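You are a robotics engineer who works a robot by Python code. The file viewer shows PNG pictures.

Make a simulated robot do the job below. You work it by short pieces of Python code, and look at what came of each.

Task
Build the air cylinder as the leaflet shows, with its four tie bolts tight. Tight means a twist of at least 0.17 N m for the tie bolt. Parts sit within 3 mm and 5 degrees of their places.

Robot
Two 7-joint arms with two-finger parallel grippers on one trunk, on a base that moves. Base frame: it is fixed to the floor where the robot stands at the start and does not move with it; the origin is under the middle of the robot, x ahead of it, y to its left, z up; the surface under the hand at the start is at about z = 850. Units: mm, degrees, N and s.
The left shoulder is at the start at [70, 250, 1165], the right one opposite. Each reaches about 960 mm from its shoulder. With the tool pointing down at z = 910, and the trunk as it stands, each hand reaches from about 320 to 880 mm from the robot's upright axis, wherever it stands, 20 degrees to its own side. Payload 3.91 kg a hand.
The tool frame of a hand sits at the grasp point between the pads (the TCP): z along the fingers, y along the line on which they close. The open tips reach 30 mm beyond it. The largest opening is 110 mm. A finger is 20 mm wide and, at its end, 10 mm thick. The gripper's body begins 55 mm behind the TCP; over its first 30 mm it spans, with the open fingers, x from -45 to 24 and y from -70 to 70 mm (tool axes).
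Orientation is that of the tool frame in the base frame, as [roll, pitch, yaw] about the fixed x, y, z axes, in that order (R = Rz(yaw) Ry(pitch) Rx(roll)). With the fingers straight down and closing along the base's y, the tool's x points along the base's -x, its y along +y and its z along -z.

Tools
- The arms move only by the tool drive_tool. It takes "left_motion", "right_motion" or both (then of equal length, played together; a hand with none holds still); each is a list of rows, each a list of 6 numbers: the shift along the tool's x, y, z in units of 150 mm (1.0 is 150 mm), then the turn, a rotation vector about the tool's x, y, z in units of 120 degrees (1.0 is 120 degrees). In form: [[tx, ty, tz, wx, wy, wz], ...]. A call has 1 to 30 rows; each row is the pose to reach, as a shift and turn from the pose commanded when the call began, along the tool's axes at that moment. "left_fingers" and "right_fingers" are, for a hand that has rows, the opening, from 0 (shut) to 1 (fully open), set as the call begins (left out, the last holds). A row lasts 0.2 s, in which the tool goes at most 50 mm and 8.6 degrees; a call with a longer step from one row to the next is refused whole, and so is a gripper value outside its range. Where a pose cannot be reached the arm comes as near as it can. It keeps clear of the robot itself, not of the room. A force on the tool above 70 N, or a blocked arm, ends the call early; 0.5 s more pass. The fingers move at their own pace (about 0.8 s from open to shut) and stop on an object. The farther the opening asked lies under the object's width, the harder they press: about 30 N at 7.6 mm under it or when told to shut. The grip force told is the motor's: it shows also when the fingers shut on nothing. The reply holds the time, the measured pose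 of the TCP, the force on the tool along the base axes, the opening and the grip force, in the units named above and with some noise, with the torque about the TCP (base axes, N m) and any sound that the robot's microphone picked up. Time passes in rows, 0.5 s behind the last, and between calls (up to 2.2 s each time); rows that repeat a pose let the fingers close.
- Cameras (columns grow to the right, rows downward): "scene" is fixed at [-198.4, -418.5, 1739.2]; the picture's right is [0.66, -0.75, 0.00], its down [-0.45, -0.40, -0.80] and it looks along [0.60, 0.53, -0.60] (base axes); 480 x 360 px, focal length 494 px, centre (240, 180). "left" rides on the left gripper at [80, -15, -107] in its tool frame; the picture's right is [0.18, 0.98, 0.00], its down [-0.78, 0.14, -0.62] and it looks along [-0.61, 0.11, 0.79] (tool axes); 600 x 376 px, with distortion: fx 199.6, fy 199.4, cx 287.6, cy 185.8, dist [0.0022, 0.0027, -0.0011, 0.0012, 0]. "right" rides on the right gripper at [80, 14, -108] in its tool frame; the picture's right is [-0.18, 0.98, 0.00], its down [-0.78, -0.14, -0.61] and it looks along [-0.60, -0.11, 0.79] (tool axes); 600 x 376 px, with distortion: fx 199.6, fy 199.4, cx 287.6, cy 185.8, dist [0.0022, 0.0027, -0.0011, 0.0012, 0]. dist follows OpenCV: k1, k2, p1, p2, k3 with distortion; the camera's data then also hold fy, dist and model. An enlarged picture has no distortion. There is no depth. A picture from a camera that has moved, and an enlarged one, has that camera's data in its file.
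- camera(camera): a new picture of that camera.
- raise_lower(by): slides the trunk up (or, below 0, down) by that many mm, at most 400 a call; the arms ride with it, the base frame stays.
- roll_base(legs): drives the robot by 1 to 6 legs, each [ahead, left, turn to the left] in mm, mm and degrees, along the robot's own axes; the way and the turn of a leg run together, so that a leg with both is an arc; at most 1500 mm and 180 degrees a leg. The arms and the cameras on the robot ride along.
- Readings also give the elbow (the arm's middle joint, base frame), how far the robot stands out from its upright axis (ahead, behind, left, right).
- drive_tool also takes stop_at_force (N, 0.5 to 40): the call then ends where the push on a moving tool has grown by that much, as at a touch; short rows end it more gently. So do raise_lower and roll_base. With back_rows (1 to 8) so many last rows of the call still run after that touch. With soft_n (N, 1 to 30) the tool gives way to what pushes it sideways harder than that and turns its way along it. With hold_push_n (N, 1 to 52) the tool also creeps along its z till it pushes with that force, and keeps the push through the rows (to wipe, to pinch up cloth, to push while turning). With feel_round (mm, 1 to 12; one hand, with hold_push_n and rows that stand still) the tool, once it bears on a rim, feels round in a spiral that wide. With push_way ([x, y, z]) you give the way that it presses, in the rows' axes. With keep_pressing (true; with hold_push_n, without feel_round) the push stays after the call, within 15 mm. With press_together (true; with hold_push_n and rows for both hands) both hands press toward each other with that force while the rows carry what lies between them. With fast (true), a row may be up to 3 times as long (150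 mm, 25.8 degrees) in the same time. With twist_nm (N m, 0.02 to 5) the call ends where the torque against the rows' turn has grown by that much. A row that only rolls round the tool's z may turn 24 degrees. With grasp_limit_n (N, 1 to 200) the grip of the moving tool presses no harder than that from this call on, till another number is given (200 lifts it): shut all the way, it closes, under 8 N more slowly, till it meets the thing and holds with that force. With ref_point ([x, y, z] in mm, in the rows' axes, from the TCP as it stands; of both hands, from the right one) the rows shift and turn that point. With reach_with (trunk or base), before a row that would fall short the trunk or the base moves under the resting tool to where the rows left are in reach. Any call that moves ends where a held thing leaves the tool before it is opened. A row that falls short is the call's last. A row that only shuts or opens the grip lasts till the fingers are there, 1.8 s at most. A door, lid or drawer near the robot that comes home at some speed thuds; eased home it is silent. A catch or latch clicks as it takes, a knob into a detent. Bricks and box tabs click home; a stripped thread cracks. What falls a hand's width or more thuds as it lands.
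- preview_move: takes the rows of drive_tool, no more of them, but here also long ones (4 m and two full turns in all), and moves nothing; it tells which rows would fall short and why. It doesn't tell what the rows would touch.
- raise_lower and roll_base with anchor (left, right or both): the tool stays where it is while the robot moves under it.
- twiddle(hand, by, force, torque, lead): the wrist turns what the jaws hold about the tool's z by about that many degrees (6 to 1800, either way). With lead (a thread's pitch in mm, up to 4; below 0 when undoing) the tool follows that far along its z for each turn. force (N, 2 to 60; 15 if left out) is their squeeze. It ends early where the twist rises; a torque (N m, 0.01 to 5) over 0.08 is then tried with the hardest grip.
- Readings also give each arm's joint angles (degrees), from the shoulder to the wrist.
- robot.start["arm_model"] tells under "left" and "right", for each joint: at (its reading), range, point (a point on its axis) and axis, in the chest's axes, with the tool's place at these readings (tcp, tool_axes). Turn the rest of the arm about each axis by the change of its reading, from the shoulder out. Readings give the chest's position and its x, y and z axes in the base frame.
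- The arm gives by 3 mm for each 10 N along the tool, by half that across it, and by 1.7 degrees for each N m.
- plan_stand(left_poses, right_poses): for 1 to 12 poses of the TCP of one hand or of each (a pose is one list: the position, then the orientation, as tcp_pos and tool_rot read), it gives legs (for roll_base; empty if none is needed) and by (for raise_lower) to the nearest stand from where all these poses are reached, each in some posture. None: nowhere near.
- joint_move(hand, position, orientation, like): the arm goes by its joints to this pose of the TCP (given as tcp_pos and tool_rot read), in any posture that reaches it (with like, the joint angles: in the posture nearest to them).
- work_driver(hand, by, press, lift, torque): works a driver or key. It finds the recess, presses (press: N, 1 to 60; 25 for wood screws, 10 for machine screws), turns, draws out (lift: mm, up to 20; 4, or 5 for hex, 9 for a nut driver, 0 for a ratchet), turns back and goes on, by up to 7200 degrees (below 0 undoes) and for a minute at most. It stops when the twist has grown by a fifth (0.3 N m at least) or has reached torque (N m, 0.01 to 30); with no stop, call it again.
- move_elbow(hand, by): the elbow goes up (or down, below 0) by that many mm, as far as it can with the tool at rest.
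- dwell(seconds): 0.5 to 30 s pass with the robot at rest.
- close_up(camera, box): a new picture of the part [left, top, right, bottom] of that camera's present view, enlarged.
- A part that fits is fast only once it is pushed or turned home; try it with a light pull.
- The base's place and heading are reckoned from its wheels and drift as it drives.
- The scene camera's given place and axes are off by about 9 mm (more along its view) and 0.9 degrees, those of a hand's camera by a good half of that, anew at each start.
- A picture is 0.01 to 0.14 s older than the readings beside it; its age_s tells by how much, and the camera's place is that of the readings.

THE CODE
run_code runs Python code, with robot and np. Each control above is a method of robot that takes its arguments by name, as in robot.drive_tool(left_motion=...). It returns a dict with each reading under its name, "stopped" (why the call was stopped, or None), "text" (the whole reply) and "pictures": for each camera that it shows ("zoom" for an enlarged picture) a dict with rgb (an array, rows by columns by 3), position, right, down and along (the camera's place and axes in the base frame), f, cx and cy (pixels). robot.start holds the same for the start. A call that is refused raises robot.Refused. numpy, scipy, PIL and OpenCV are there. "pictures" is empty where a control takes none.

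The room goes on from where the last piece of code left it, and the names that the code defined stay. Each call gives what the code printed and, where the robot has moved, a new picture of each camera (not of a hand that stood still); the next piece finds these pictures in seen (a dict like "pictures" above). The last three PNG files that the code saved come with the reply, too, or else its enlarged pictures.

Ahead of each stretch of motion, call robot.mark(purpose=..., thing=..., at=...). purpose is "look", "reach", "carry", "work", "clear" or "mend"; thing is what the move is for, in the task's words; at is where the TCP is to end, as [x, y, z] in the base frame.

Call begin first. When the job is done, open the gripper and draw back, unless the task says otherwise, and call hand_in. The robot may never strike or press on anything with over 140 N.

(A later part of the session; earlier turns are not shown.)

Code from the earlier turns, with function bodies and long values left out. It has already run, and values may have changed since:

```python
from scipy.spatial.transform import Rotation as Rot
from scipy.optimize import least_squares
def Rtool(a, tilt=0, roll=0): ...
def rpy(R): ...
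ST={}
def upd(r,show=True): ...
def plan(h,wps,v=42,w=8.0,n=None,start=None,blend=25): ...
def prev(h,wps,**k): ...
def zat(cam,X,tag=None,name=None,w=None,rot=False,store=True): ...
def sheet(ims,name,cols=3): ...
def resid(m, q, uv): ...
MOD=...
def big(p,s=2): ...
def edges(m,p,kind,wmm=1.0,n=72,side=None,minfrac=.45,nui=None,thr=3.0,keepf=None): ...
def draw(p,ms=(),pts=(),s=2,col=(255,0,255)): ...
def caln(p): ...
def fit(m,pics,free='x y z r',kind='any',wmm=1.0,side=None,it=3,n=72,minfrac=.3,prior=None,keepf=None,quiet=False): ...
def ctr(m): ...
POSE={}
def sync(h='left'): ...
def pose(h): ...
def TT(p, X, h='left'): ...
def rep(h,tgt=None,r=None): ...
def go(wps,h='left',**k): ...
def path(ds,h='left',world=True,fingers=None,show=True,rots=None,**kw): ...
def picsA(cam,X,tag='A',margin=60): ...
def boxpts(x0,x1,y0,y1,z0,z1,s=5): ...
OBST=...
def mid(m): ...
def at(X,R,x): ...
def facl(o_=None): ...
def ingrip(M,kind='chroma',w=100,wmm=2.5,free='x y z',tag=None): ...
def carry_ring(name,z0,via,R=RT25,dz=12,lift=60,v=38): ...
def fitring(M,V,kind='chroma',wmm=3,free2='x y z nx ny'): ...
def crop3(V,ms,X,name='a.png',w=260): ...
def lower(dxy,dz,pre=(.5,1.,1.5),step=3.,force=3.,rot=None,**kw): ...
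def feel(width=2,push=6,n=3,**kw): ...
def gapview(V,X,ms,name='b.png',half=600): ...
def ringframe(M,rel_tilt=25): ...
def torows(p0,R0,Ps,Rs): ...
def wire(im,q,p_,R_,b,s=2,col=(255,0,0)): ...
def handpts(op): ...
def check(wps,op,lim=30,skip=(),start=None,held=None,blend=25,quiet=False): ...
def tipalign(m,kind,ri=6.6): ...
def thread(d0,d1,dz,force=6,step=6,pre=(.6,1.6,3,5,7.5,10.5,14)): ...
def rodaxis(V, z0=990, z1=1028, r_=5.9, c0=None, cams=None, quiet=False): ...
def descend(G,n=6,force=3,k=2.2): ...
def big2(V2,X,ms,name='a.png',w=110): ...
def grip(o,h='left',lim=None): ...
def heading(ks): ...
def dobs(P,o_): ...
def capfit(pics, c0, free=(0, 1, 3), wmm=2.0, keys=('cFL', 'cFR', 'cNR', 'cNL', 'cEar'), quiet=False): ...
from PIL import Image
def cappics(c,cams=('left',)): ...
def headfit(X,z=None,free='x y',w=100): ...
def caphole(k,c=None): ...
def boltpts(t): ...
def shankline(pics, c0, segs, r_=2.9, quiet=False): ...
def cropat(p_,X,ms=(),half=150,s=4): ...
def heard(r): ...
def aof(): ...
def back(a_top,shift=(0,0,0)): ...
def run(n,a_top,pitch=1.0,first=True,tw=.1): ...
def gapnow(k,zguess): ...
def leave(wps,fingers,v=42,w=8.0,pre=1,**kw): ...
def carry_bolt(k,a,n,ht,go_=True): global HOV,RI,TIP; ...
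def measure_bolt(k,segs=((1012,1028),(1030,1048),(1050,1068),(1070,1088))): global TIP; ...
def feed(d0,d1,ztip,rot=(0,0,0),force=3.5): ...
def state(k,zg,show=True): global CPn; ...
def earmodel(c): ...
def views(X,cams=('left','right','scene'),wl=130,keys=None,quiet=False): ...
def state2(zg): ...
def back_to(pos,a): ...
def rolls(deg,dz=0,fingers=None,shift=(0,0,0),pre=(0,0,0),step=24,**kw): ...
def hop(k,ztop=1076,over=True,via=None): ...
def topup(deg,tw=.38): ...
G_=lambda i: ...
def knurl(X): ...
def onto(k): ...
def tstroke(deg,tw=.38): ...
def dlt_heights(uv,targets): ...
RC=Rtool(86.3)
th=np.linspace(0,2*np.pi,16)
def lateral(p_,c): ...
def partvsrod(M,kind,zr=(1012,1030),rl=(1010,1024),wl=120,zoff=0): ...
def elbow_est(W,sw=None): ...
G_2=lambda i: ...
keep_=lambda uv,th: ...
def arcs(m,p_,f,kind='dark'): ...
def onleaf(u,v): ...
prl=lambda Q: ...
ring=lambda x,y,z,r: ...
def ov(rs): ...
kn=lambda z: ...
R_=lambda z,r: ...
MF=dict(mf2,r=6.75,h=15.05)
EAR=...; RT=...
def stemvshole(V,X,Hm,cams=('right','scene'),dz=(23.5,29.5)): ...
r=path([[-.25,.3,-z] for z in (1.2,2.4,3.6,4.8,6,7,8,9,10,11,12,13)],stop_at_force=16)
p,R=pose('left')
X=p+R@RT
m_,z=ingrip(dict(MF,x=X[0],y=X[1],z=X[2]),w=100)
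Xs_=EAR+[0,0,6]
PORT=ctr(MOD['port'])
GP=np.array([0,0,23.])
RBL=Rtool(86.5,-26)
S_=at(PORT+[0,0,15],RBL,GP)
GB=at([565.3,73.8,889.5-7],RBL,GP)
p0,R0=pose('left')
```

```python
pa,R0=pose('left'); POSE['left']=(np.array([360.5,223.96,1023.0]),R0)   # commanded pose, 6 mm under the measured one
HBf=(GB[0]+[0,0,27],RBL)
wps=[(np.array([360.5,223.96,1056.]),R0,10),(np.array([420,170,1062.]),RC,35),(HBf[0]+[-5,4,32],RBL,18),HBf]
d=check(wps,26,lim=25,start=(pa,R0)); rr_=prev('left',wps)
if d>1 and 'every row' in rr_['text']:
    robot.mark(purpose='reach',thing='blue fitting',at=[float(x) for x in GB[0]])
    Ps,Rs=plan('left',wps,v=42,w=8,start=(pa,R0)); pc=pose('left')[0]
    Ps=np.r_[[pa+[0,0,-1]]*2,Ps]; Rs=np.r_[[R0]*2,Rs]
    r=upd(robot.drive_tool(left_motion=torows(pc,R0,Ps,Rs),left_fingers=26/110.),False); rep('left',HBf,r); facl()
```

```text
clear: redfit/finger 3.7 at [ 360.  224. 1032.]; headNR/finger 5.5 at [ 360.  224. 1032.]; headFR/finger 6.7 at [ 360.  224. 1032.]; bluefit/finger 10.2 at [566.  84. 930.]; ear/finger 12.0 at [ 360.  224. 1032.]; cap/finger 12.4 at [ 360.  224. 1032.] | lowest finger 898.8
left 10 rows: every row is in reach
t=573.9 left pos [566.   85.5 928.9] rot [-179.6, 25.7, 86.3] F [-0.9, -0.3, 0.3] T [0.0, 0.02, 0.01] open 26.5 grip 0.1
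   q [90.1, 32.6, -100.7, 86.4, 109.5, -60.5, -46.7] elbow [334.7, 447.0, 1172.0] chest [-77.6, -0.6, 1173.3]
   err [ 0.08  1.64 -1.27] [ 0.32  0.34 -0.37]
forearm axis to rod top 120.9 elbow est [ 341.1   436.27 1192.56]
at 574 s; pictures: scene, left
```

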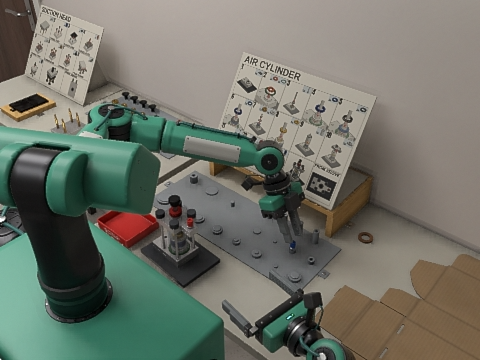

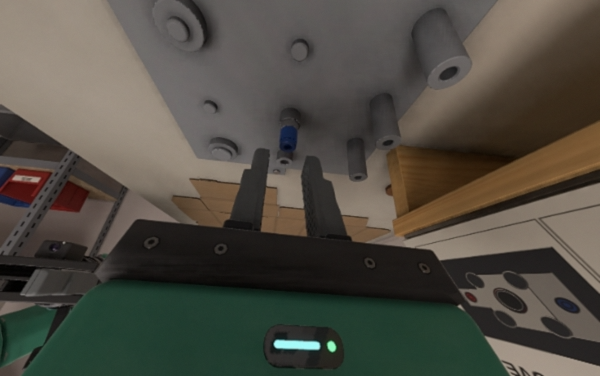

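```python
sync('left'); print(pose('left')[0],rpy(pose('left')[1]))
BF=np.array([565.3,73.8,889.5])
zl=zat('left',BF+[0,0,-14],store=False,w=100)
mf,_=fit(dict(MF,x=BF[0],y=BF[1],z=889.5),[zl],'x y z',kind='chroma',wmm=5); mf,_=fit(mf,[zl],'x y z',kind='chroma',wmm=1)
mfz,_=fit(dict(mf,z=889.5),[zl],'x y',kind='chroma',wmm=3)
hm,_=fit(dict(x=mf['x'],y=mf['y'],z=mf['z']-33.7,r=8.95,nx=0,ny=0),[zl],'x y',kind='dark',wmm=2,side='near',minfrac=.2)
Image.fromarray(G_2(draw(zl,[mf,hm],s=2))).save('a.png')
Image.fromarray(G_2(big(zat('right',BF,store=False),2))).save('b.png')
```

```text
[566.33  83.45 928.45] [-179.75   25.79   86.31]
{'x': 565.09, 'y': 75.4, 'z': 889.48, 'r': 6.75, 'h': 15.05, 'nx': 0, 'ny': 0} ['l:72:0.05']
{'x': 565.08, 'y': 75.45, 'z': 889.51, 'r': 6.75, 'h': 15.05, 'nx': 0, 'ny': 0} ['l:72:0.05']
{'x': 565.09, 'y': 75.43, 'z': 889.5, 'r': 6.75, 'h': 15.05, 'nx': 0, 'ny': 0} ['l:72:0.05']
{'x': 565.12, 'y': 74.69, 'z': 855.81, 'r': 8.95, 'nx': 0, 'ny': 0} ['l:33:0.04']
at 574 s; pictures: a.png, b.png
```

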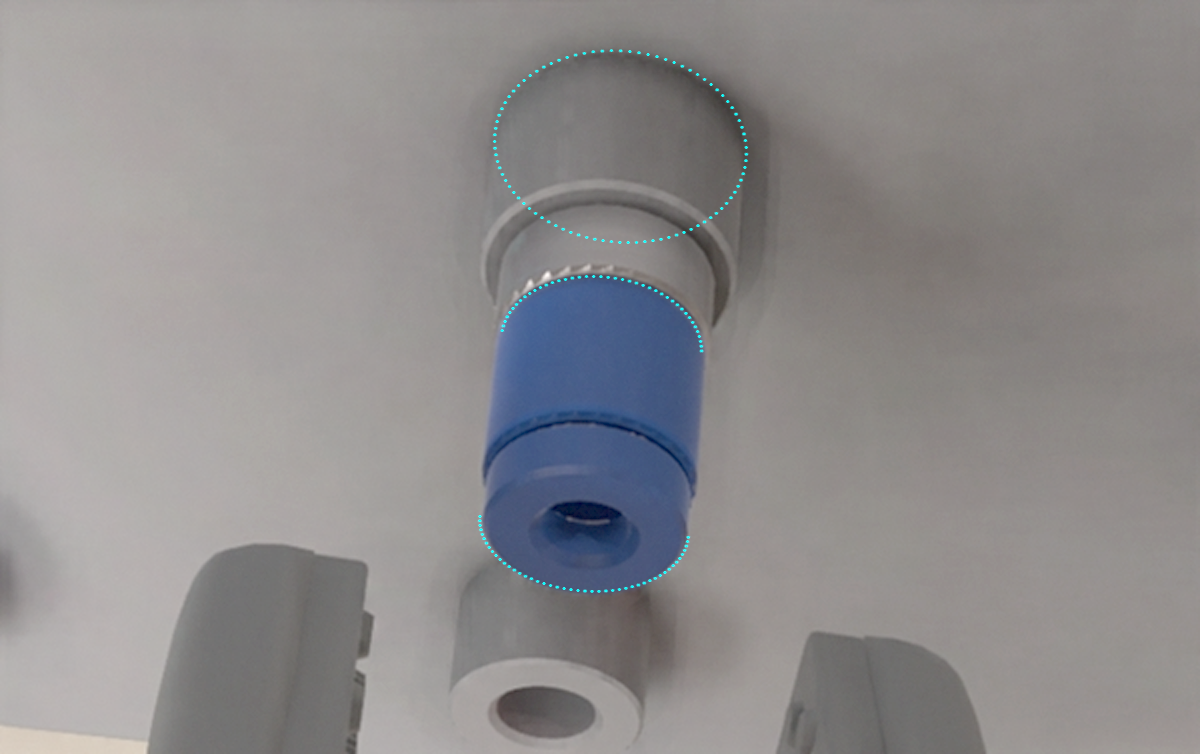

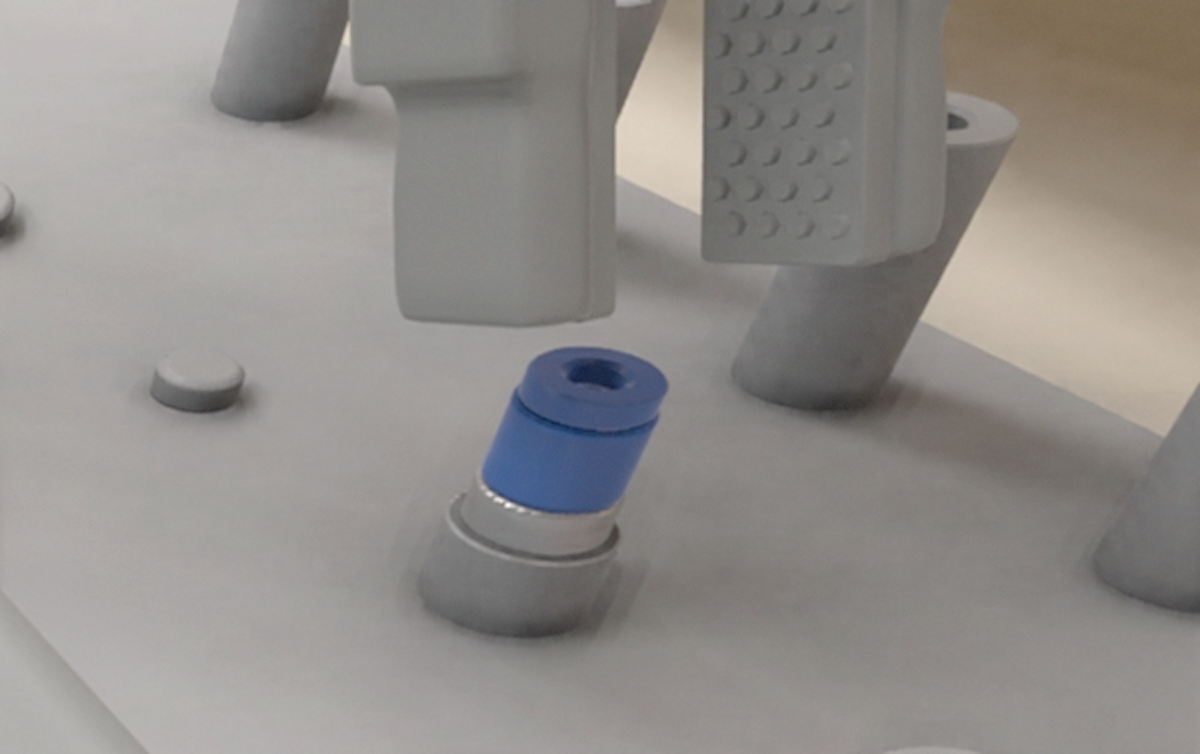

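```python
G=at([565.1,75.1,889.5-7],RBL,GP)
r=descend(G,n=5,force=3,k=4); facl()
```

```text
t=575.4 left pos [564.4  85.6 903.9] rot [-179.9, 26.0, 86.7] F [0.0, -0.1, -0.5] T [0.04, 0.03, 0.02] open 26.5 grip 0.0
   q [87.7, 32.7, -101.0, 86.1, 107.9, -58.4, -46.8] elbow [334.5, 450.4, 1156.3] chest [-77.6, -0.6, 1173.3]
   err [-1.32  0.44  0.73] [0.01 0.09 0.16]
forearm axis to rod top 105.5 elbow est [ 341.55  436.27 1178.46]
at 575 s; pictures: scene, left
```

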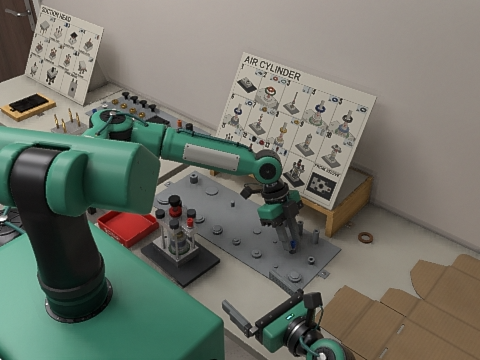

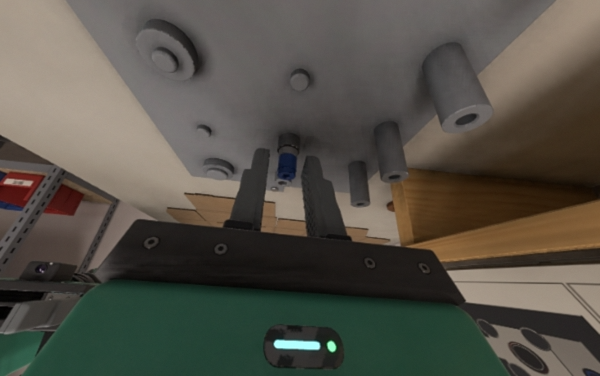

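```python
m_,z=ingrip(dict(mf),w=100,wmm=3,free='x y z'); t_=TT(z,ctr(m_)-[0,0,7]); print('grip point in tool',t_)
Image.fromarray(G_2(draw(z,[m_],s=1))).save('a.png')
SW=9
OB=dict(OBST); OBST.pop('bluefit',None)
HOV=at(PORT+[0,0,15+9+7],RBL,GP); p0,R0=pose('left')
held=np.array([GP+RBL.T@[7*np.cos(t),7*np.sin(t),h] for t in th for h in (-15,-25)])
wps=[(p0+[0,0,55],R0,25),(np.array([500,330,985.]),RBL,60),(HOV[0]+[30,22,22],RBL,18),HOV]
d=check(wps,14,held=held,lim=35); rr_=prev('left',wps)
```

```text
{'x': 565.34, 'y': 76.27, 'z': 889.62, 'r': 6.75, 'h': 15.05, 'nx': 0, 'ny': 0} ['l:72:0.05']
pose [565.39  85.14 903.3 ] [-179.9    26.14   86.84] mid in tool [ 1.38  0.48 22.94]
grip point in tool [ 1.15  0.48 22.47]
  clear: cap/finger 2.9 at [371. 340. 938.]; block/held 5.9 at [371. 340. 938.]; headNL/finger 6.8 at [371. 340. 938.]; headFL/finger 7.2 at [371. 340. 938.]; cap/held 9.0 at [371. 340. 938.]; headNL/motor 16.7 at [371. 340. 938.]; headFL/motor 17.0 at [371. 340. 938.]; tube/finger 18.4 at [371. 340. 938.]; headNL/held 19.9 at [371. 340. 938.]; headFL/held 20.1 at [372. 341. 938.]; block/finger 20.2 at [371. 340. 938.]; tube/held 22.9 at [371. 340. 938.]; cap/motor 25.3 at [371. 340. 938.]; capboss/finger 26.5 at [371. 340. 938.]; cap/body 27.7 at [371. 340. 938.]; rod/finger 28.2 at [371. 340. 938.]; headNL/body 29.1 at [371. 340. 938.]; headFL/body 29.4 at [371. 340. 938.]; capboss/held 31.0 at [371. 340. 938.]; rod/held 32.7 at [371. 340. 938.]; capboss/motor 34.6 at [371. 340. 938.] | lowest finger 874.0
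left 13 rows: every row is in reach
at 575 s; pictures: scene, a.png
```

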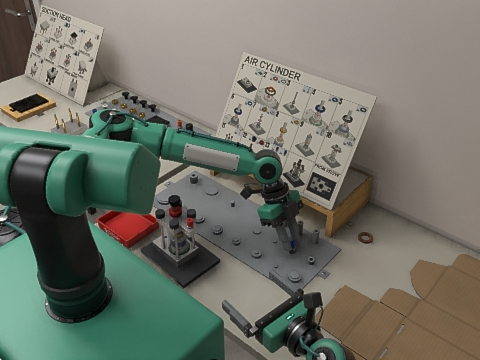

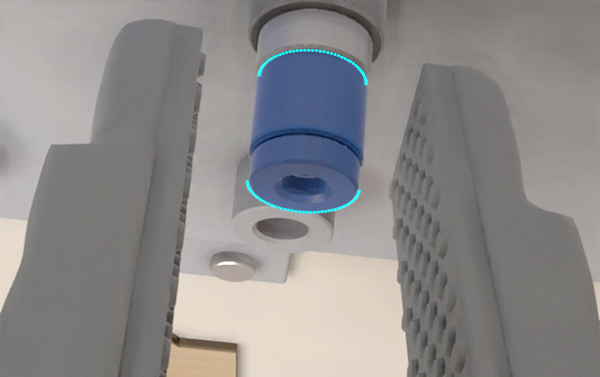

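```python
r=path([[.7,.48,-.3]]*2,world=False,fingers=0,grasp_limit_n=28,show=False); r=grip(0)
m_,z=ingrip(m_,w=100); RT=TT(z,ctr(m_)); print('top in tool',RT)
p0,R0=pose('left'); print('tilt now',rpy(R0))
RBL=Rot.from_euler('z',-0.3,degrees=True).as_matrix()@R0   # keep the lean the fitting was gripped with
HOV=at(PORT+[0,0,31+7],RBL,RT)
wps=[(p0+[0,0,55],R0,25),(np.array([500,330,985.]),RBL,60),(HOV[0]+[30,22,22],RBL,18),HOV]
if 11<ST['left_opening']<15:
    robot.mark(purpose='carry',thing='blue fitting',at=[float(x) for x in at(PORT+[0,0,22],RBL,RT)[0]])
    r=go(wps,v=36)
```

```text
grip 576.4 13.0 29.1 [-0.4, 0.0, 2.3] None []
{'x': 562.15, 'y': 74.96, 'z': 889.58, 'r': 6.75, 'h': 15.05, 'nx': 0, 'ny': 0} ['l:64:0.05']
pose [563.21  84.18 903.18] [-179.9    26.18   86.65] mid in tool [ 1.   -0.47 23.04]
top in tool [-2.32 -0.49 16.29]
tilt now [-179.9    26.18   86.65]
t=579.9 left pos [372.3 342.6 939.7] rot [-179.9, 26.1, 86.2] F [-0.2, -0.5, -0.1] T [0.0, -0.02, 0.01] open 13.0 grip 29.7
   q [88.0, 79.8, -98.7, 118.5, 107.4, -66.7, -61.0] elbow [83.2, 639.7, 1173.8] chest [-79.0, 1.0, 1178.1]
   err [0.77 3.28 2.22] [ 0.08 -0.   -0.15]
at 580 s; pictures: scene, left, 2093_zoom.png
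```

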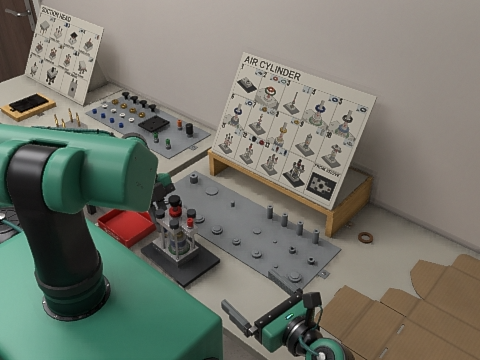

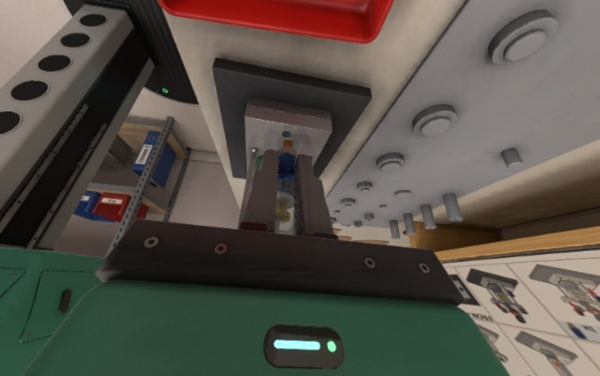

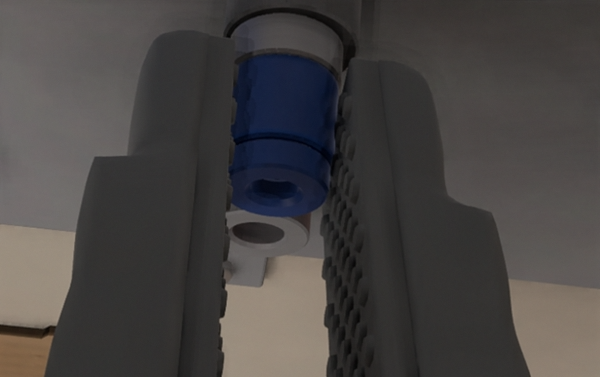

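```python
sync('left'); p,R=pose('left'); X=p+R@RT; print(p,rpy(R),X)
Xs_=X-[0,0,31]
V={'left':zat('left',Xs_+[0,0,8],store=False,w=100),'right':zat('right',Xs_,store=False),'scene':zat('scene',Xs_,store=False)}
m_,_=fit(dict(MF,x=X[0],y=X[1],z=X[2]),[V['left']],'x y z',kind='chroma',wmm=2); print('top in tool',TT(V['left'],ctr(m_)))
he=MOD['port']; st=dict(x=X[0],y=X[1],z=X[2]-31,r=3.8,nx=0,ny=0)
sheet([G_2(cropat(V[c],Xs_,[he,st],s=s_)) for c,s_ in (('left',2),('right',4),('scene',5))]+[G_2(cropat(V[c],Xs_,s=s_)) for c,s_ in (('left',2),('right',4),('scene',5))],'a.png',cols=3)
```

```text
[372.27 340.81 937.77] [-179.98   26.12   86.37] [371.19 331.61 924.17]
{'x': 372.11, 'y': 316.29, 'z': 913.44, 'r': 6.75, 'h': 15.05, 'nx': 0, 'ny': 0} ['l:50:0.11']
top in tool [-11.27   1.41  32.62]
at 580 s; pictures: a.png
```

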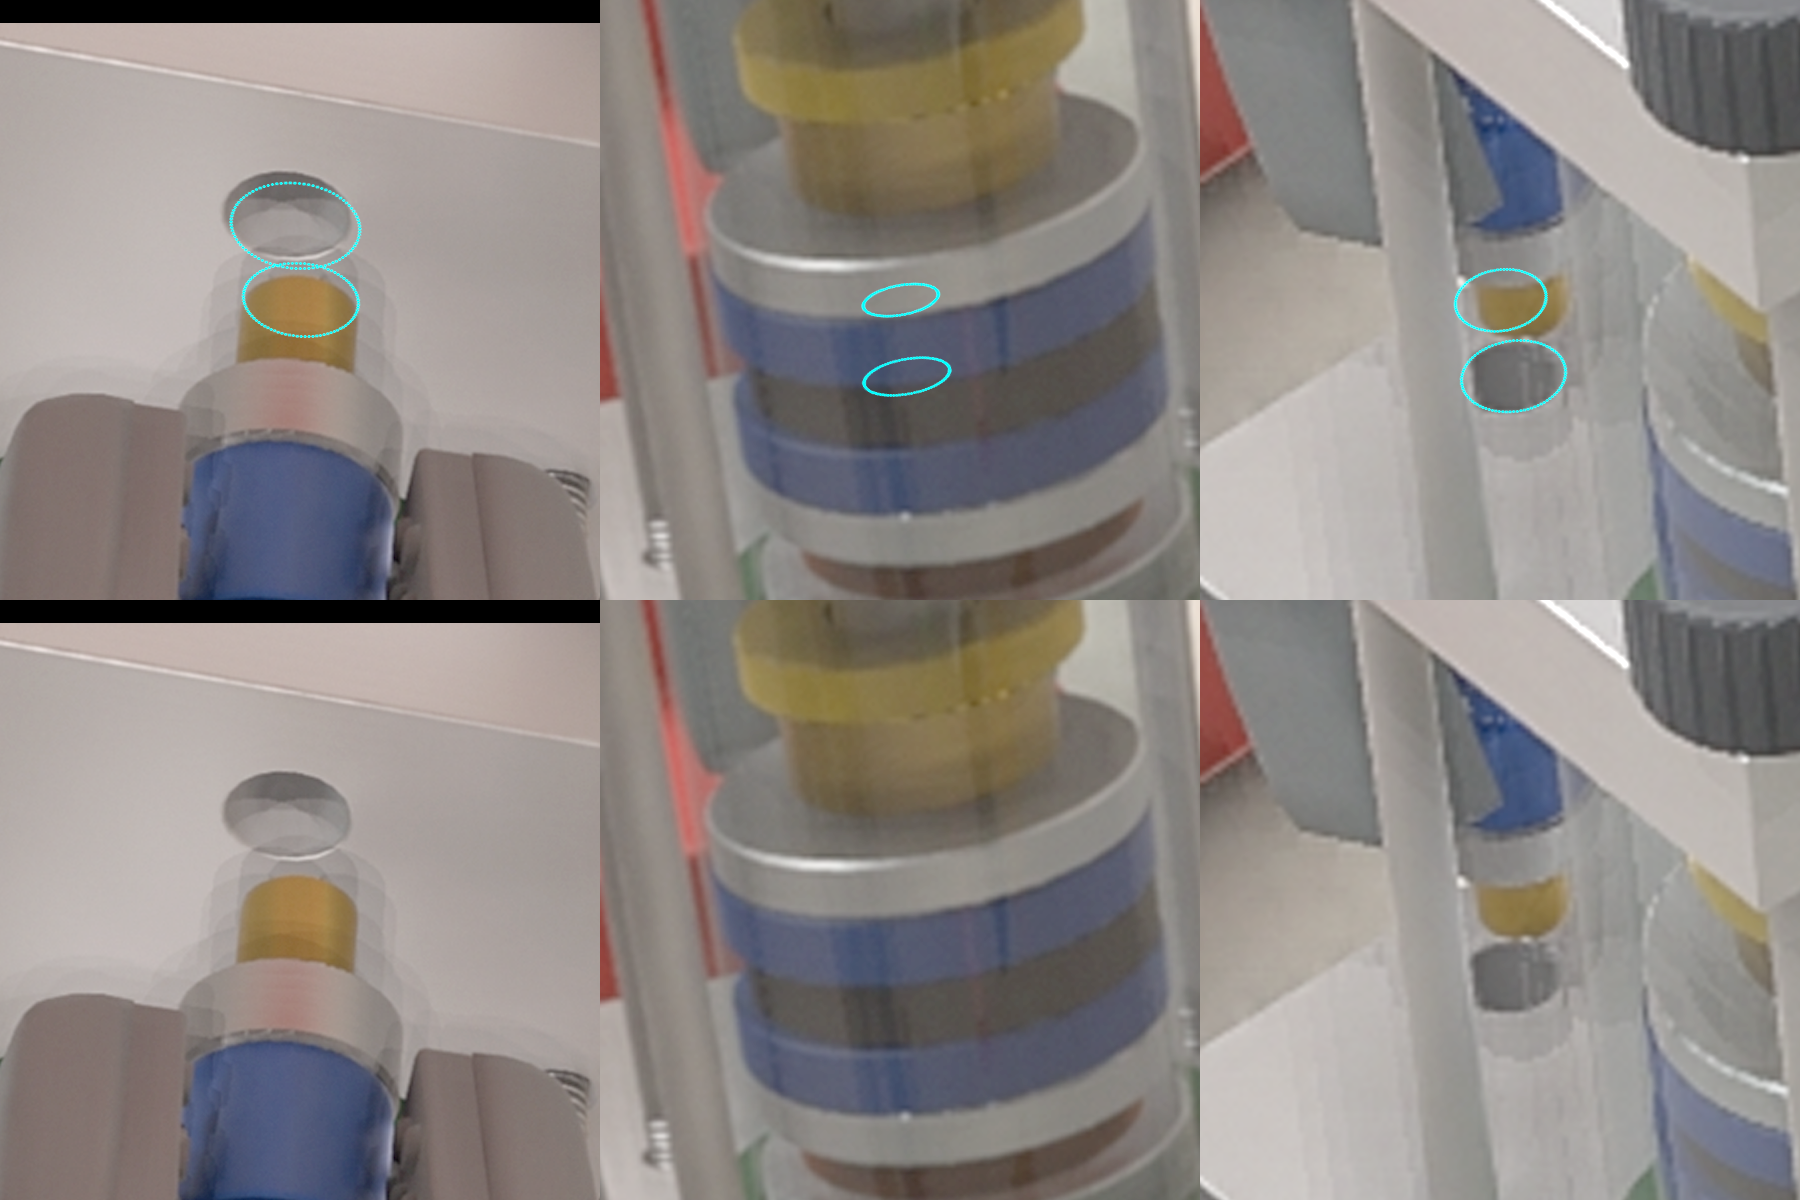

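```python
z2=zat('left',X+[0,0,-7.5],store=False,w=100)
print(z['cx'],z['cy'],z2['cx'],z2['cy'])
mE,_=fit(dict(MF,x=X[0],y=X[1],z=X[2]),[z2],'x y z',kind='any',wmm=.6,prior=dict(x=.3,y=.3,z=.3)); print('top in tool',TT(z2,ctr(mE)))
hl,_=fit(dict(he,x=369.8,y=331.2),[V['left']],'x y',kind='any',wmm=.7); hl2,_=fit(hl,[V['left']],'x y r',kind='any',wmm=.5)
al=rodaxis({'left':V['left']},X[2]-29,X[2]-26,r_=3.8,c0=X[:2]); print('left lateral',(al-ctr(hl)[:2])@lateral(V['left'],al),lateral(V['left'],al))
as_=rodaxis({'scene':V['scene']},X[2]-30.5,X[2]-28.5,r_=3.75,c0=X[:2]+[1.4,-1.1]); hs,_=fit(he,[V['scene']],'x y',kind='dark',wmm=1); print('scene lateral',(as_-ctr(hs)[:2])@lateral(V['scene'],as_),lateral(V['scene'],as_))
sheet([G_2(draw(z,[],s=1)),G_2(draw(z2,[mE],s=1)),G_2(draw(V['left'],[hl2],s=1))],'a.png',cols=3)
```

```text
289.8 249.1 312.3 300.7
{'x': 371.18, 'y': 331.93, 'z': 924.39, 'r': 6.75, 'h': 15.05, 'nx': 0, 'ny': 0} ['l:60:0.07']
top in tool [-2.12 -0.52 15.95]
{'x': 369.77, 'y': 331.11, 'z': np.float64(885.88), 'r': np.float64(4.37)} ['l:71:0.05']
{'x': 369.77, 'y': 331.12, 'z': np.float64(885.88), 'r': 4.32} ['l:71:0.02']
axis [371.19 331.61] [('left', np.float64(0.0), np.float64(3.8))]
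left lateral 1.437255791397739 [1.   0.04]
axis [372.47 330.6 ] [('scene', np.float64(0.0), np.float64(3.65))]
{'x': 369.69, 'y': 330.29, 'z': np.float64(885.88), 'r': np.float64(4.37)} ['s:54:0.10']
scene lateral -2.020302820146242 [-0.79  0.61]
at 580 s; pictures: a.png
```

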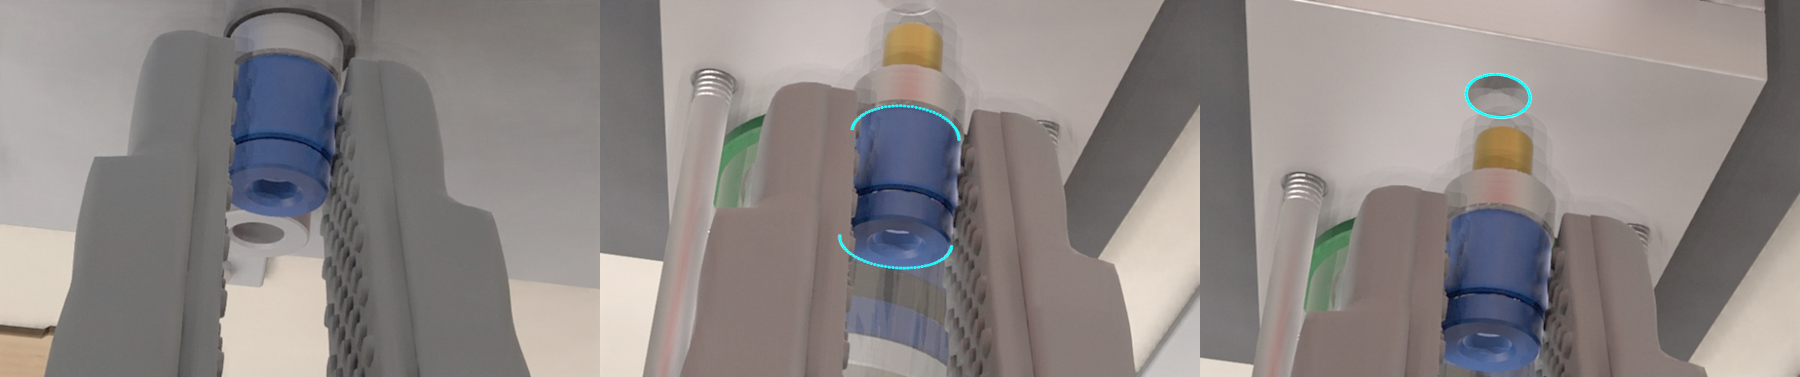

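```python
r=path([[-1.45,.2,-z] for z in (.7,2,3.7,5.4,6.8,8,9.2,10.4)],stop_at_force=4)
```

```text
t=581.8 left pos [372.7 342.3 932.8] rot [-179.9, 26.1, 86.2] F [0.7, -0.2, -0.3] T [-0.03, -0.01, -0.02] open 13.0 grip 30.0
   q [87.2, 79.6, -98.8, 118.2, 107.0, -66.0, -61.4] elbow [81.0, 641.5, 1170.8] chest [-78.8, 1.0, 1178.1]
   err [1.88 1.29 5.43] [ 0.02  0.07 -0.2 ]
   >> stopped in row 7 (left hand): the force on the tool changed by as much as was asked; the commanded pose now lies on the row's line, as far along as the tool got ["stopped in row 7 (left hand): the force on the tool changed by as much as was asked; the commanded pose now lies on the row's line, as far along as the tool got"]
at 582 s; pictures: scene, left
```

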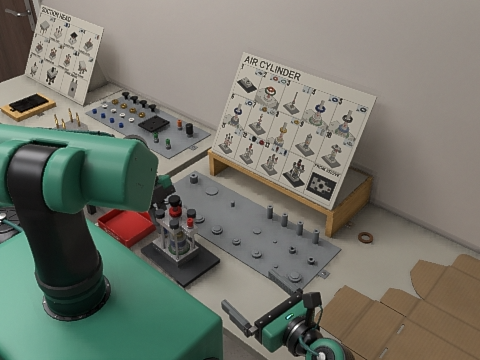

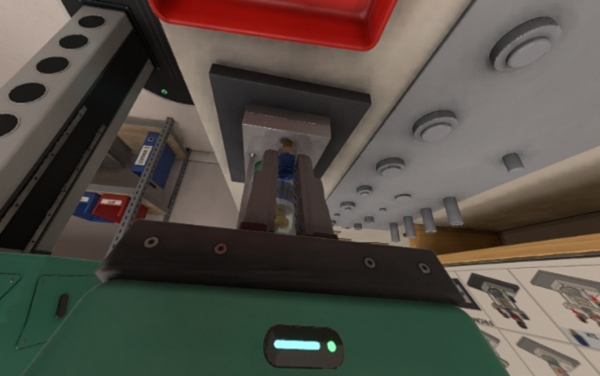

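```python
def bluelook():
    sync('left'); p,R=pose('left'); X=p+R@RT; print(p,rpy(R),X)
    Xs_=PORT+[0,0,5]; zl=zat('left',Xs_+[0,0,8],store=False,w=100)
    sheet([G_2(zl['rgb']),G_2(cropat(zat('scene',Xs_,store=False),Xs_,s=4))],'a.png',cols=2)
bluelook()
```

```text
[373.66 342.16 931.86] [-179.97   26.16   86.32] [372.57 332.95 918.26]
at 582 s; pictures: a.png
```

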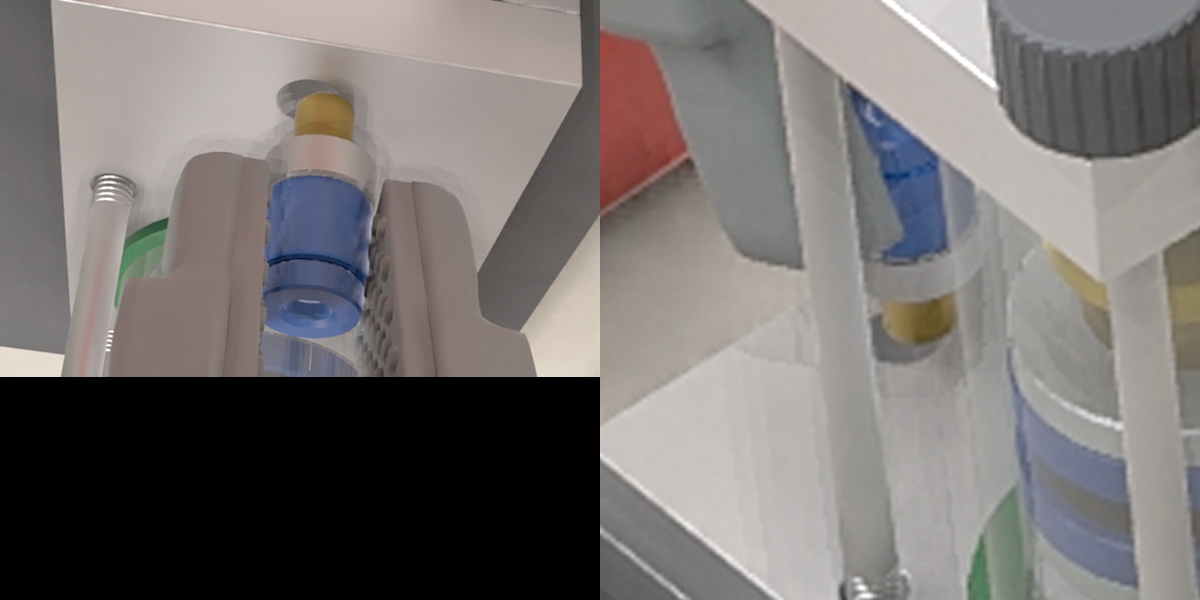

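```python
def blueoff():
    sync('left'); p,R=pose('left'); X=p+R@RT; print(p,rpy(R),X)
    zl=zat('left',PORT+[0,0,10],store=False,w=100); zs_=zat('scene',PORT+[0,0,5],store=False)
    # the port: from its free near arc, and from the near left bolt's hole as a check
    best=None
    for dx in np.arange(-3,3.1,1):
        for dy in np.arange(-3,3.1,1):
            m0=dict(he,x=PORT[0]+dx,y=PORT[1]+dy,r=4.32); E=edges(m0,zl,'any',.6,72,minfrac=.2,keepf=lambda uv,th:np.abs(np.angle(np.exp(1j*(th-np.radians(125)))))<np.radians(85))
            if E is None: continue
            q=caln(zl); s=least_squares(lambda x:resid(dict(m0,x=x[0],y=x[1]),q,E),[m0['x'],m0['y']],loss='cauchy',f_scale=.08); sc=np.sum(np.abs(s.fun)<.07)
            if best is None or sc>best[0]: best=(sc,s.x)
    hl=dict(he,x=best[1][0],y=best[1][1],r=4.32); print('port in left view',best)
    al=rodaxis({'left':zl},X[2]-28.5,X[2]-25.5,r_=3.8,c0=X[:2]); print('left lateral',(al-ctr(hl)[:2])@lateral(zl,al),'top - hole',X[:2]-ctr(hl)[:2])
    a=PORT[:2]+[2.3,0]
    for i in range(2): a=rodaxis({'scene':zs_},X[2]-30,X[2]-28,r_=3.7,c0=a,quiet=i==0)
    print('scene lateral',(a-PORT[:2])@lateral(zs_,a),lateral(zs_,a))
    sheet([G_2(cropat(zl,PORT,[hl,dict(x=X[0],y=X[1],z=X[2]-31,r=3.8,nx=0,ny=0)],s=3)),G_2(cropat(zs_,PORT,[he,dict(x=a[0],y=a[1],z=X[2]-31,r=3.8,nx=0,ny=0)],s=6))],'a.png',cols=2)
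blueoff()
```

```text
[373.66 342.16 931.86] [-179.97   26.16   86.32] [372.57 332.95 918.26]
port in left view (np.int64(27), array([370.35, 331.66]))
axis [372.57 332.95] [('left', np.float64(0.0), np.float64(3.75))]
left lateral 2.2716759962548756 top - hole [2.22 1.28]
axis [372.72 330.11] [('scene', np.float64(0.0), np.float64(3.9))]
scene lateral -1.8248230026130972 [-0.79  0.61]
at 582 s; pictures: a.png
```

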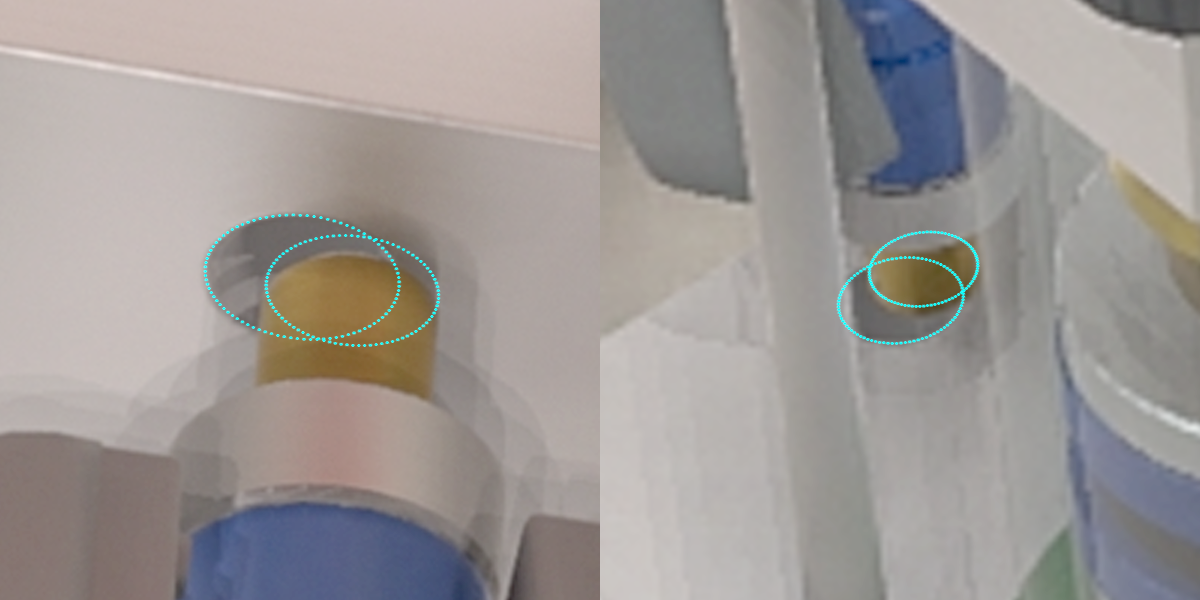

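```python
robot.mark(purpose='mend',thing='blue fitting',at=[371.4,342.4,932.3])
r=path([[-1.1,.1,.5],[-2.25,.2,.5]],stop_at_force=4)
```

```text
t=582.6 left pos [369.2 343.3 932.8] rot [-179.9, 26.1, 86.2] F [0.3, 1.0, 0.7] T [0.01, -0.01, 0.03] open 13.0 grip 29.8
   q [87.2, 80.1, -98.7, 118.7, 107.0, -66.1, -61.3] elbow [79.2, 640.0, 1171.4] chest [-78.8, 1.0, 1178.1]
   err [-2.21  0.94  0.44] [ 0.06  0.06 -0.16]
at 583 s; pictures: scene, left
```

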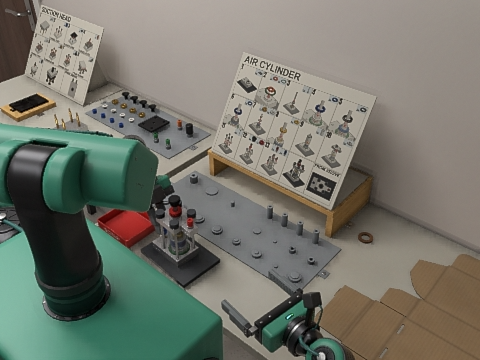

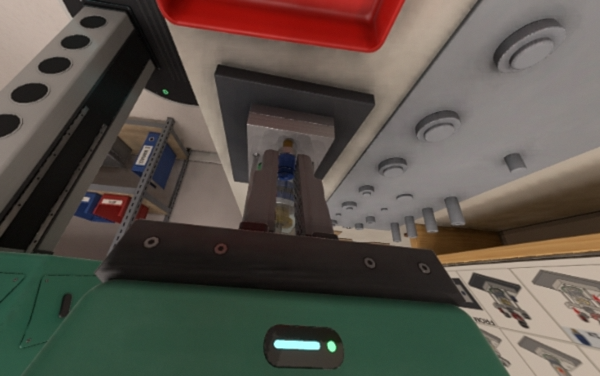

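```python
blueoff()
```

```text
[369.18 342.6  932.78] [-179.9    26.13   86.4 ] [368.09 333.4  919.18]
port in left view (np.int64(23), array([368.45, 328.64]))
axis [368.09 333.4 ] [('left', np.float64(0.0), np.float64(3.8))]
left lateral -0.17081370530173212 top - hole [-0.36  4.76]
axis [371.54 331.02] [('scene', np.float64(0.0), np.float64(3.75))]
scene lateral -0.328556839125374 [-0.79  0.61]
at 583 s; pictures: a.png
```

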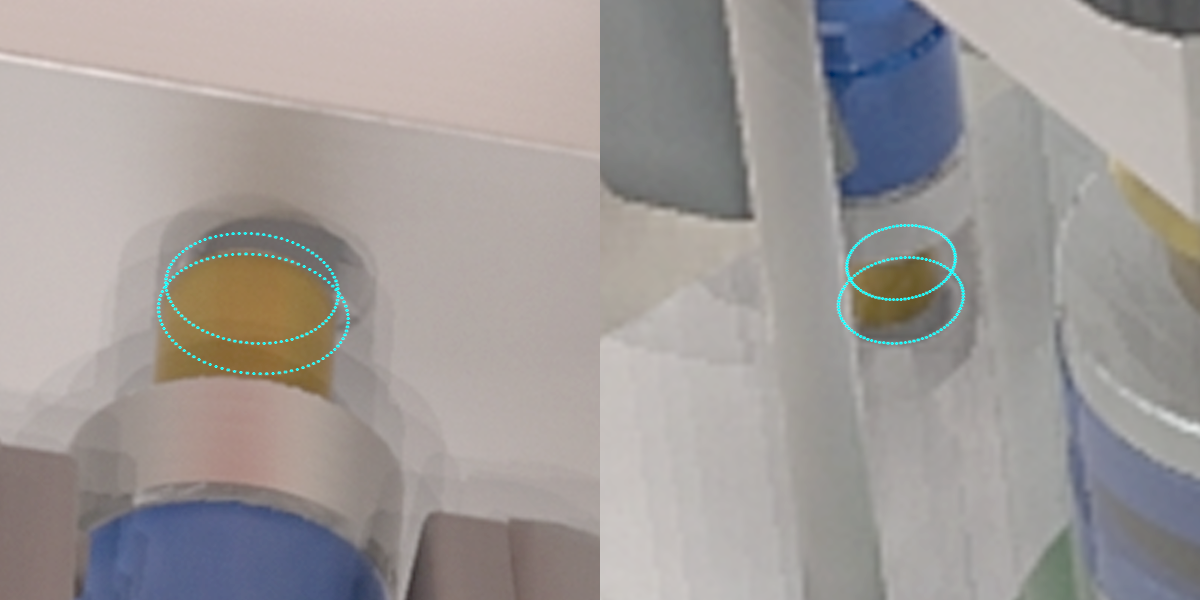

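```python
robot.mark(purpose='carry',thing='blue fitting',at=[370.0,342.0,922.])
r=path([[.7,-.6,-z] for z in (.2,.9,1.7,2.6,3.6,4.6)],stop_at_force=7)
```

```text
t=584.1 left pos [369.6 342.4 930.1] rot [179.9, 26.0, 86.3] F [1.4, 1.8, 3.2] T [0.08, -0.05, -0.01] open 13.0 grip 30.2
   q [86.8, 79.9, -98.8, 118.6, 106.6, -65.6, -61.3] elbow [77.7, 640.5, 1168.9] chest [-78.9, 1.1, 1178.2]
   err [-0.28  0.4   1.92] [ 0.12 -0.19 -0.01]
at 584 s; pictures: scene, left
```

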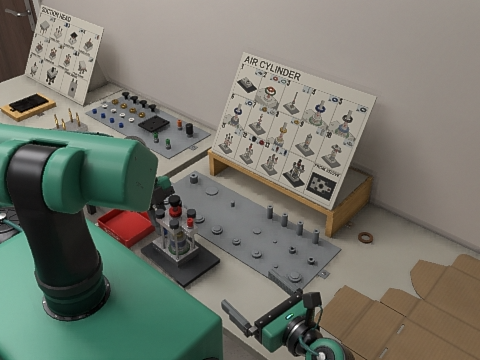

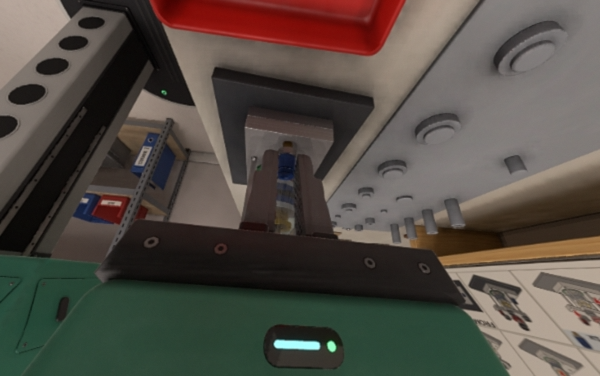

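```python
bluelook()
```

```text
[370.19 341.37 929.48] [179.89  25.96  86.3 ] [369.14 332.2  915.84]
at 584 s; pictures: a.png
```

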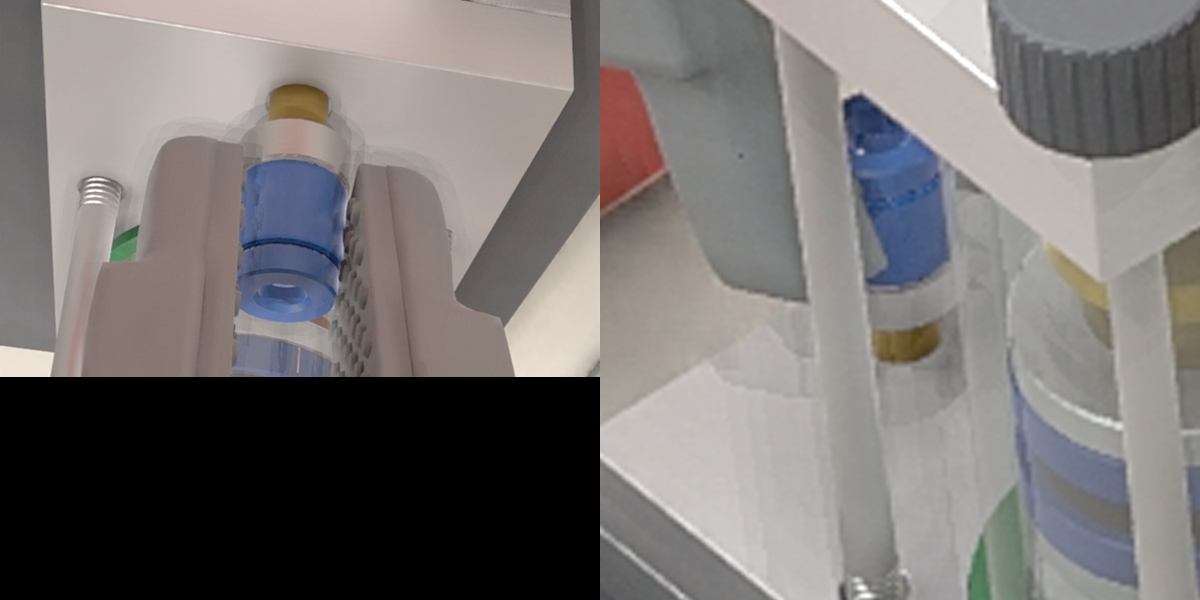

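```python
robot.mark(purpose='work',thing='blue fitting',at=[370.5,341.7,921.5])
r=path([[.3,.3,-z] for z in (1,2.2,3.4,4.6,5.8,7,8,9,10,11,12)],stop_at_force=16); print(heard(r))
```

```text
t=586.5 left pos [371.3 343.  922.8] rot [-180.0, 26.1, 86.3] F [-1.7, 3.9, 16.4] T [-0.09, 0.1, -0.03] open 13.0 grip 30.0
   q [85.8, 79.5, -99.0, 117.9, 106.5, -64.8, -62.0] elbow [80.2, 642.7, 1169.1] chest [-80.3, -0.4, 1176.8]
   err [0.81 1.33 5.32] [-0.13  0.11 -0.05]
   >> None ['heard: snap']
['heard: snap']
at 587 s; pictures: scene, left
```

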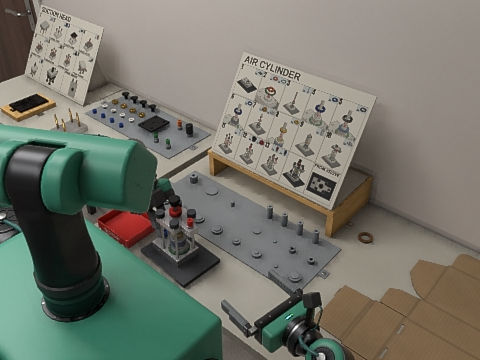

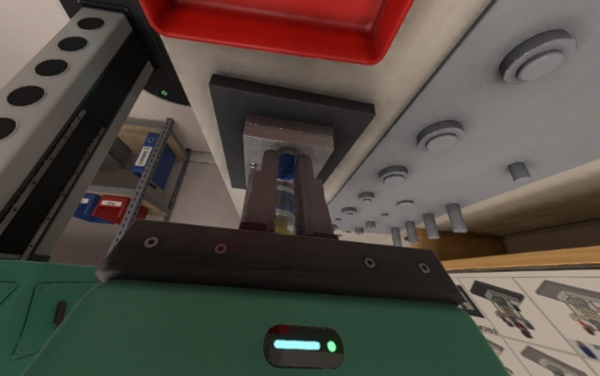

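```python
PCMD=pose('left'); bluelook()
```

```text
[371.06 341.06 922.34] [-179.85   26.16   86.34] [369.94 331.85 908.74]
at 587 s; pictures: a.png
```

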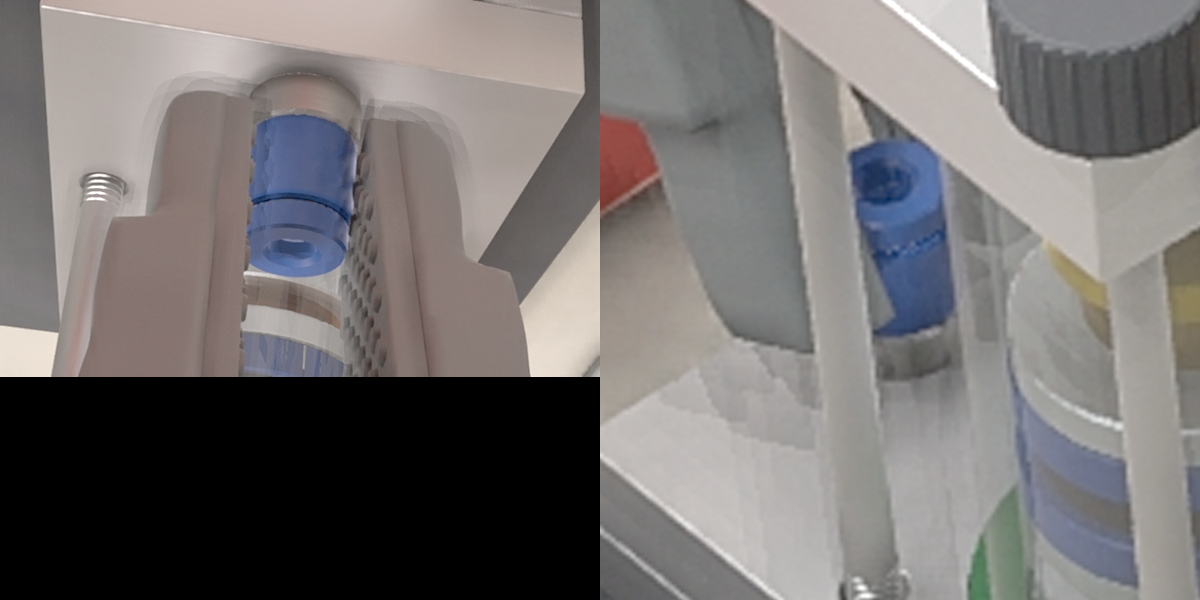

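```python
POSE['left']=PCMD
r=path([[0,0,3],[0,0,5.5],[0,0,7],[0,0,7]])
```

```text
t=587.4 left pos [371.2 342.8 922.8] rot [180.0, 26.0, 86.2] F [2.1, 2.2, -0.5] T [0.09, -0.07, 0.0] open 13.0 grip 29.6
   q [85.8, 79.7, -98.8, 118.4, 106.1, -64.9, -61.6] elbow [80.1, 640.7, 1167.3] chest [-76.8, 0.1, 1177.4]
   err [ 0.71  1.13 -1.68] [-0.03  0.1  -0.15]
at 587 s; pictures: scene
```

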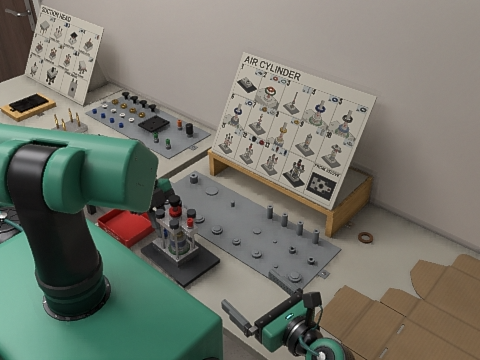

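```python
OBST['bluefit']=(370.4,330.1,7.5,908.5)
sync('left'); p0,R0=pose('left')
wps=[(p0+[0,22,36],R0,20),(np.array([378,440,1060.]),R0)]
d=check(wps,50,lim=12); rr_=prev('left',wps)
if d>1 and 'every row' in rr_['text']:
    robot.mark(purpose='clear',thing='blue fitting',at=[378,440,1060.])
    r=leave(wps,50,v=32,pre=2)
```

```text
clear: cap/finger 3.7 at [370. 342. 925.]; headNL/finger 6.4 at [370. 342. 925.]; headFL/finger 6.5 at [370. 342. 925.]; block/finger 7.2 at [370. 342. 925.] | lowest finger 893.2
left 7 rows: every row is in reach
t=591.0 left pos [ 379.1  440.4 1060.4] rot [180.0, 26.0, 86.2] F [-0.1, -0.2, 0.1] T [0.01, -0.02, -0.04] open 49.9 grip 0.1
   q [94.5, 86.2, -86.3, 109.0, 117.3, -88.5, -69.4] elbow [35.1, 649.5, 1182.7] chest [-77.1, 0.1, 1177.5]
   err [1.1 0.4 0.4] [ 0.06  0.03 -0.05]
at 591 s; pictures: scene, left
```

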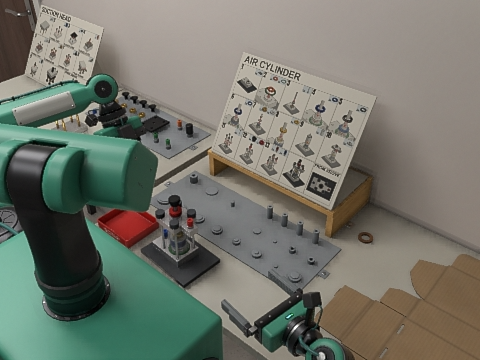

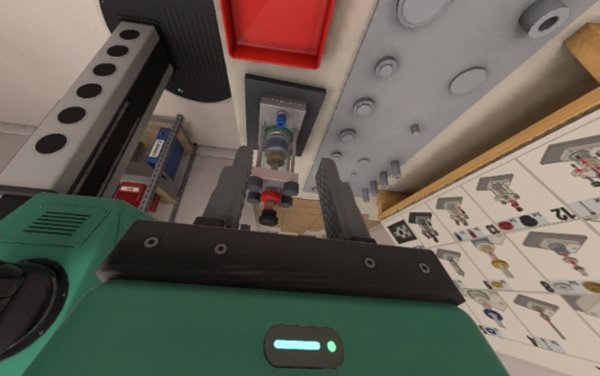

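```python
zr=zat('right',[367,276,962],store=False,w=190); zs_=zat('scene',[367,276,962],store=False,w=115); zl=zat('left',[367,290,962],store=False,w=260)
for n,z in zip('abc',(zr,zs_,zl)): Image.fromarray(big(z,2)).save(n+'.png')
```

```text
at 591 s; pictures: a.png, b.png, c.png
```

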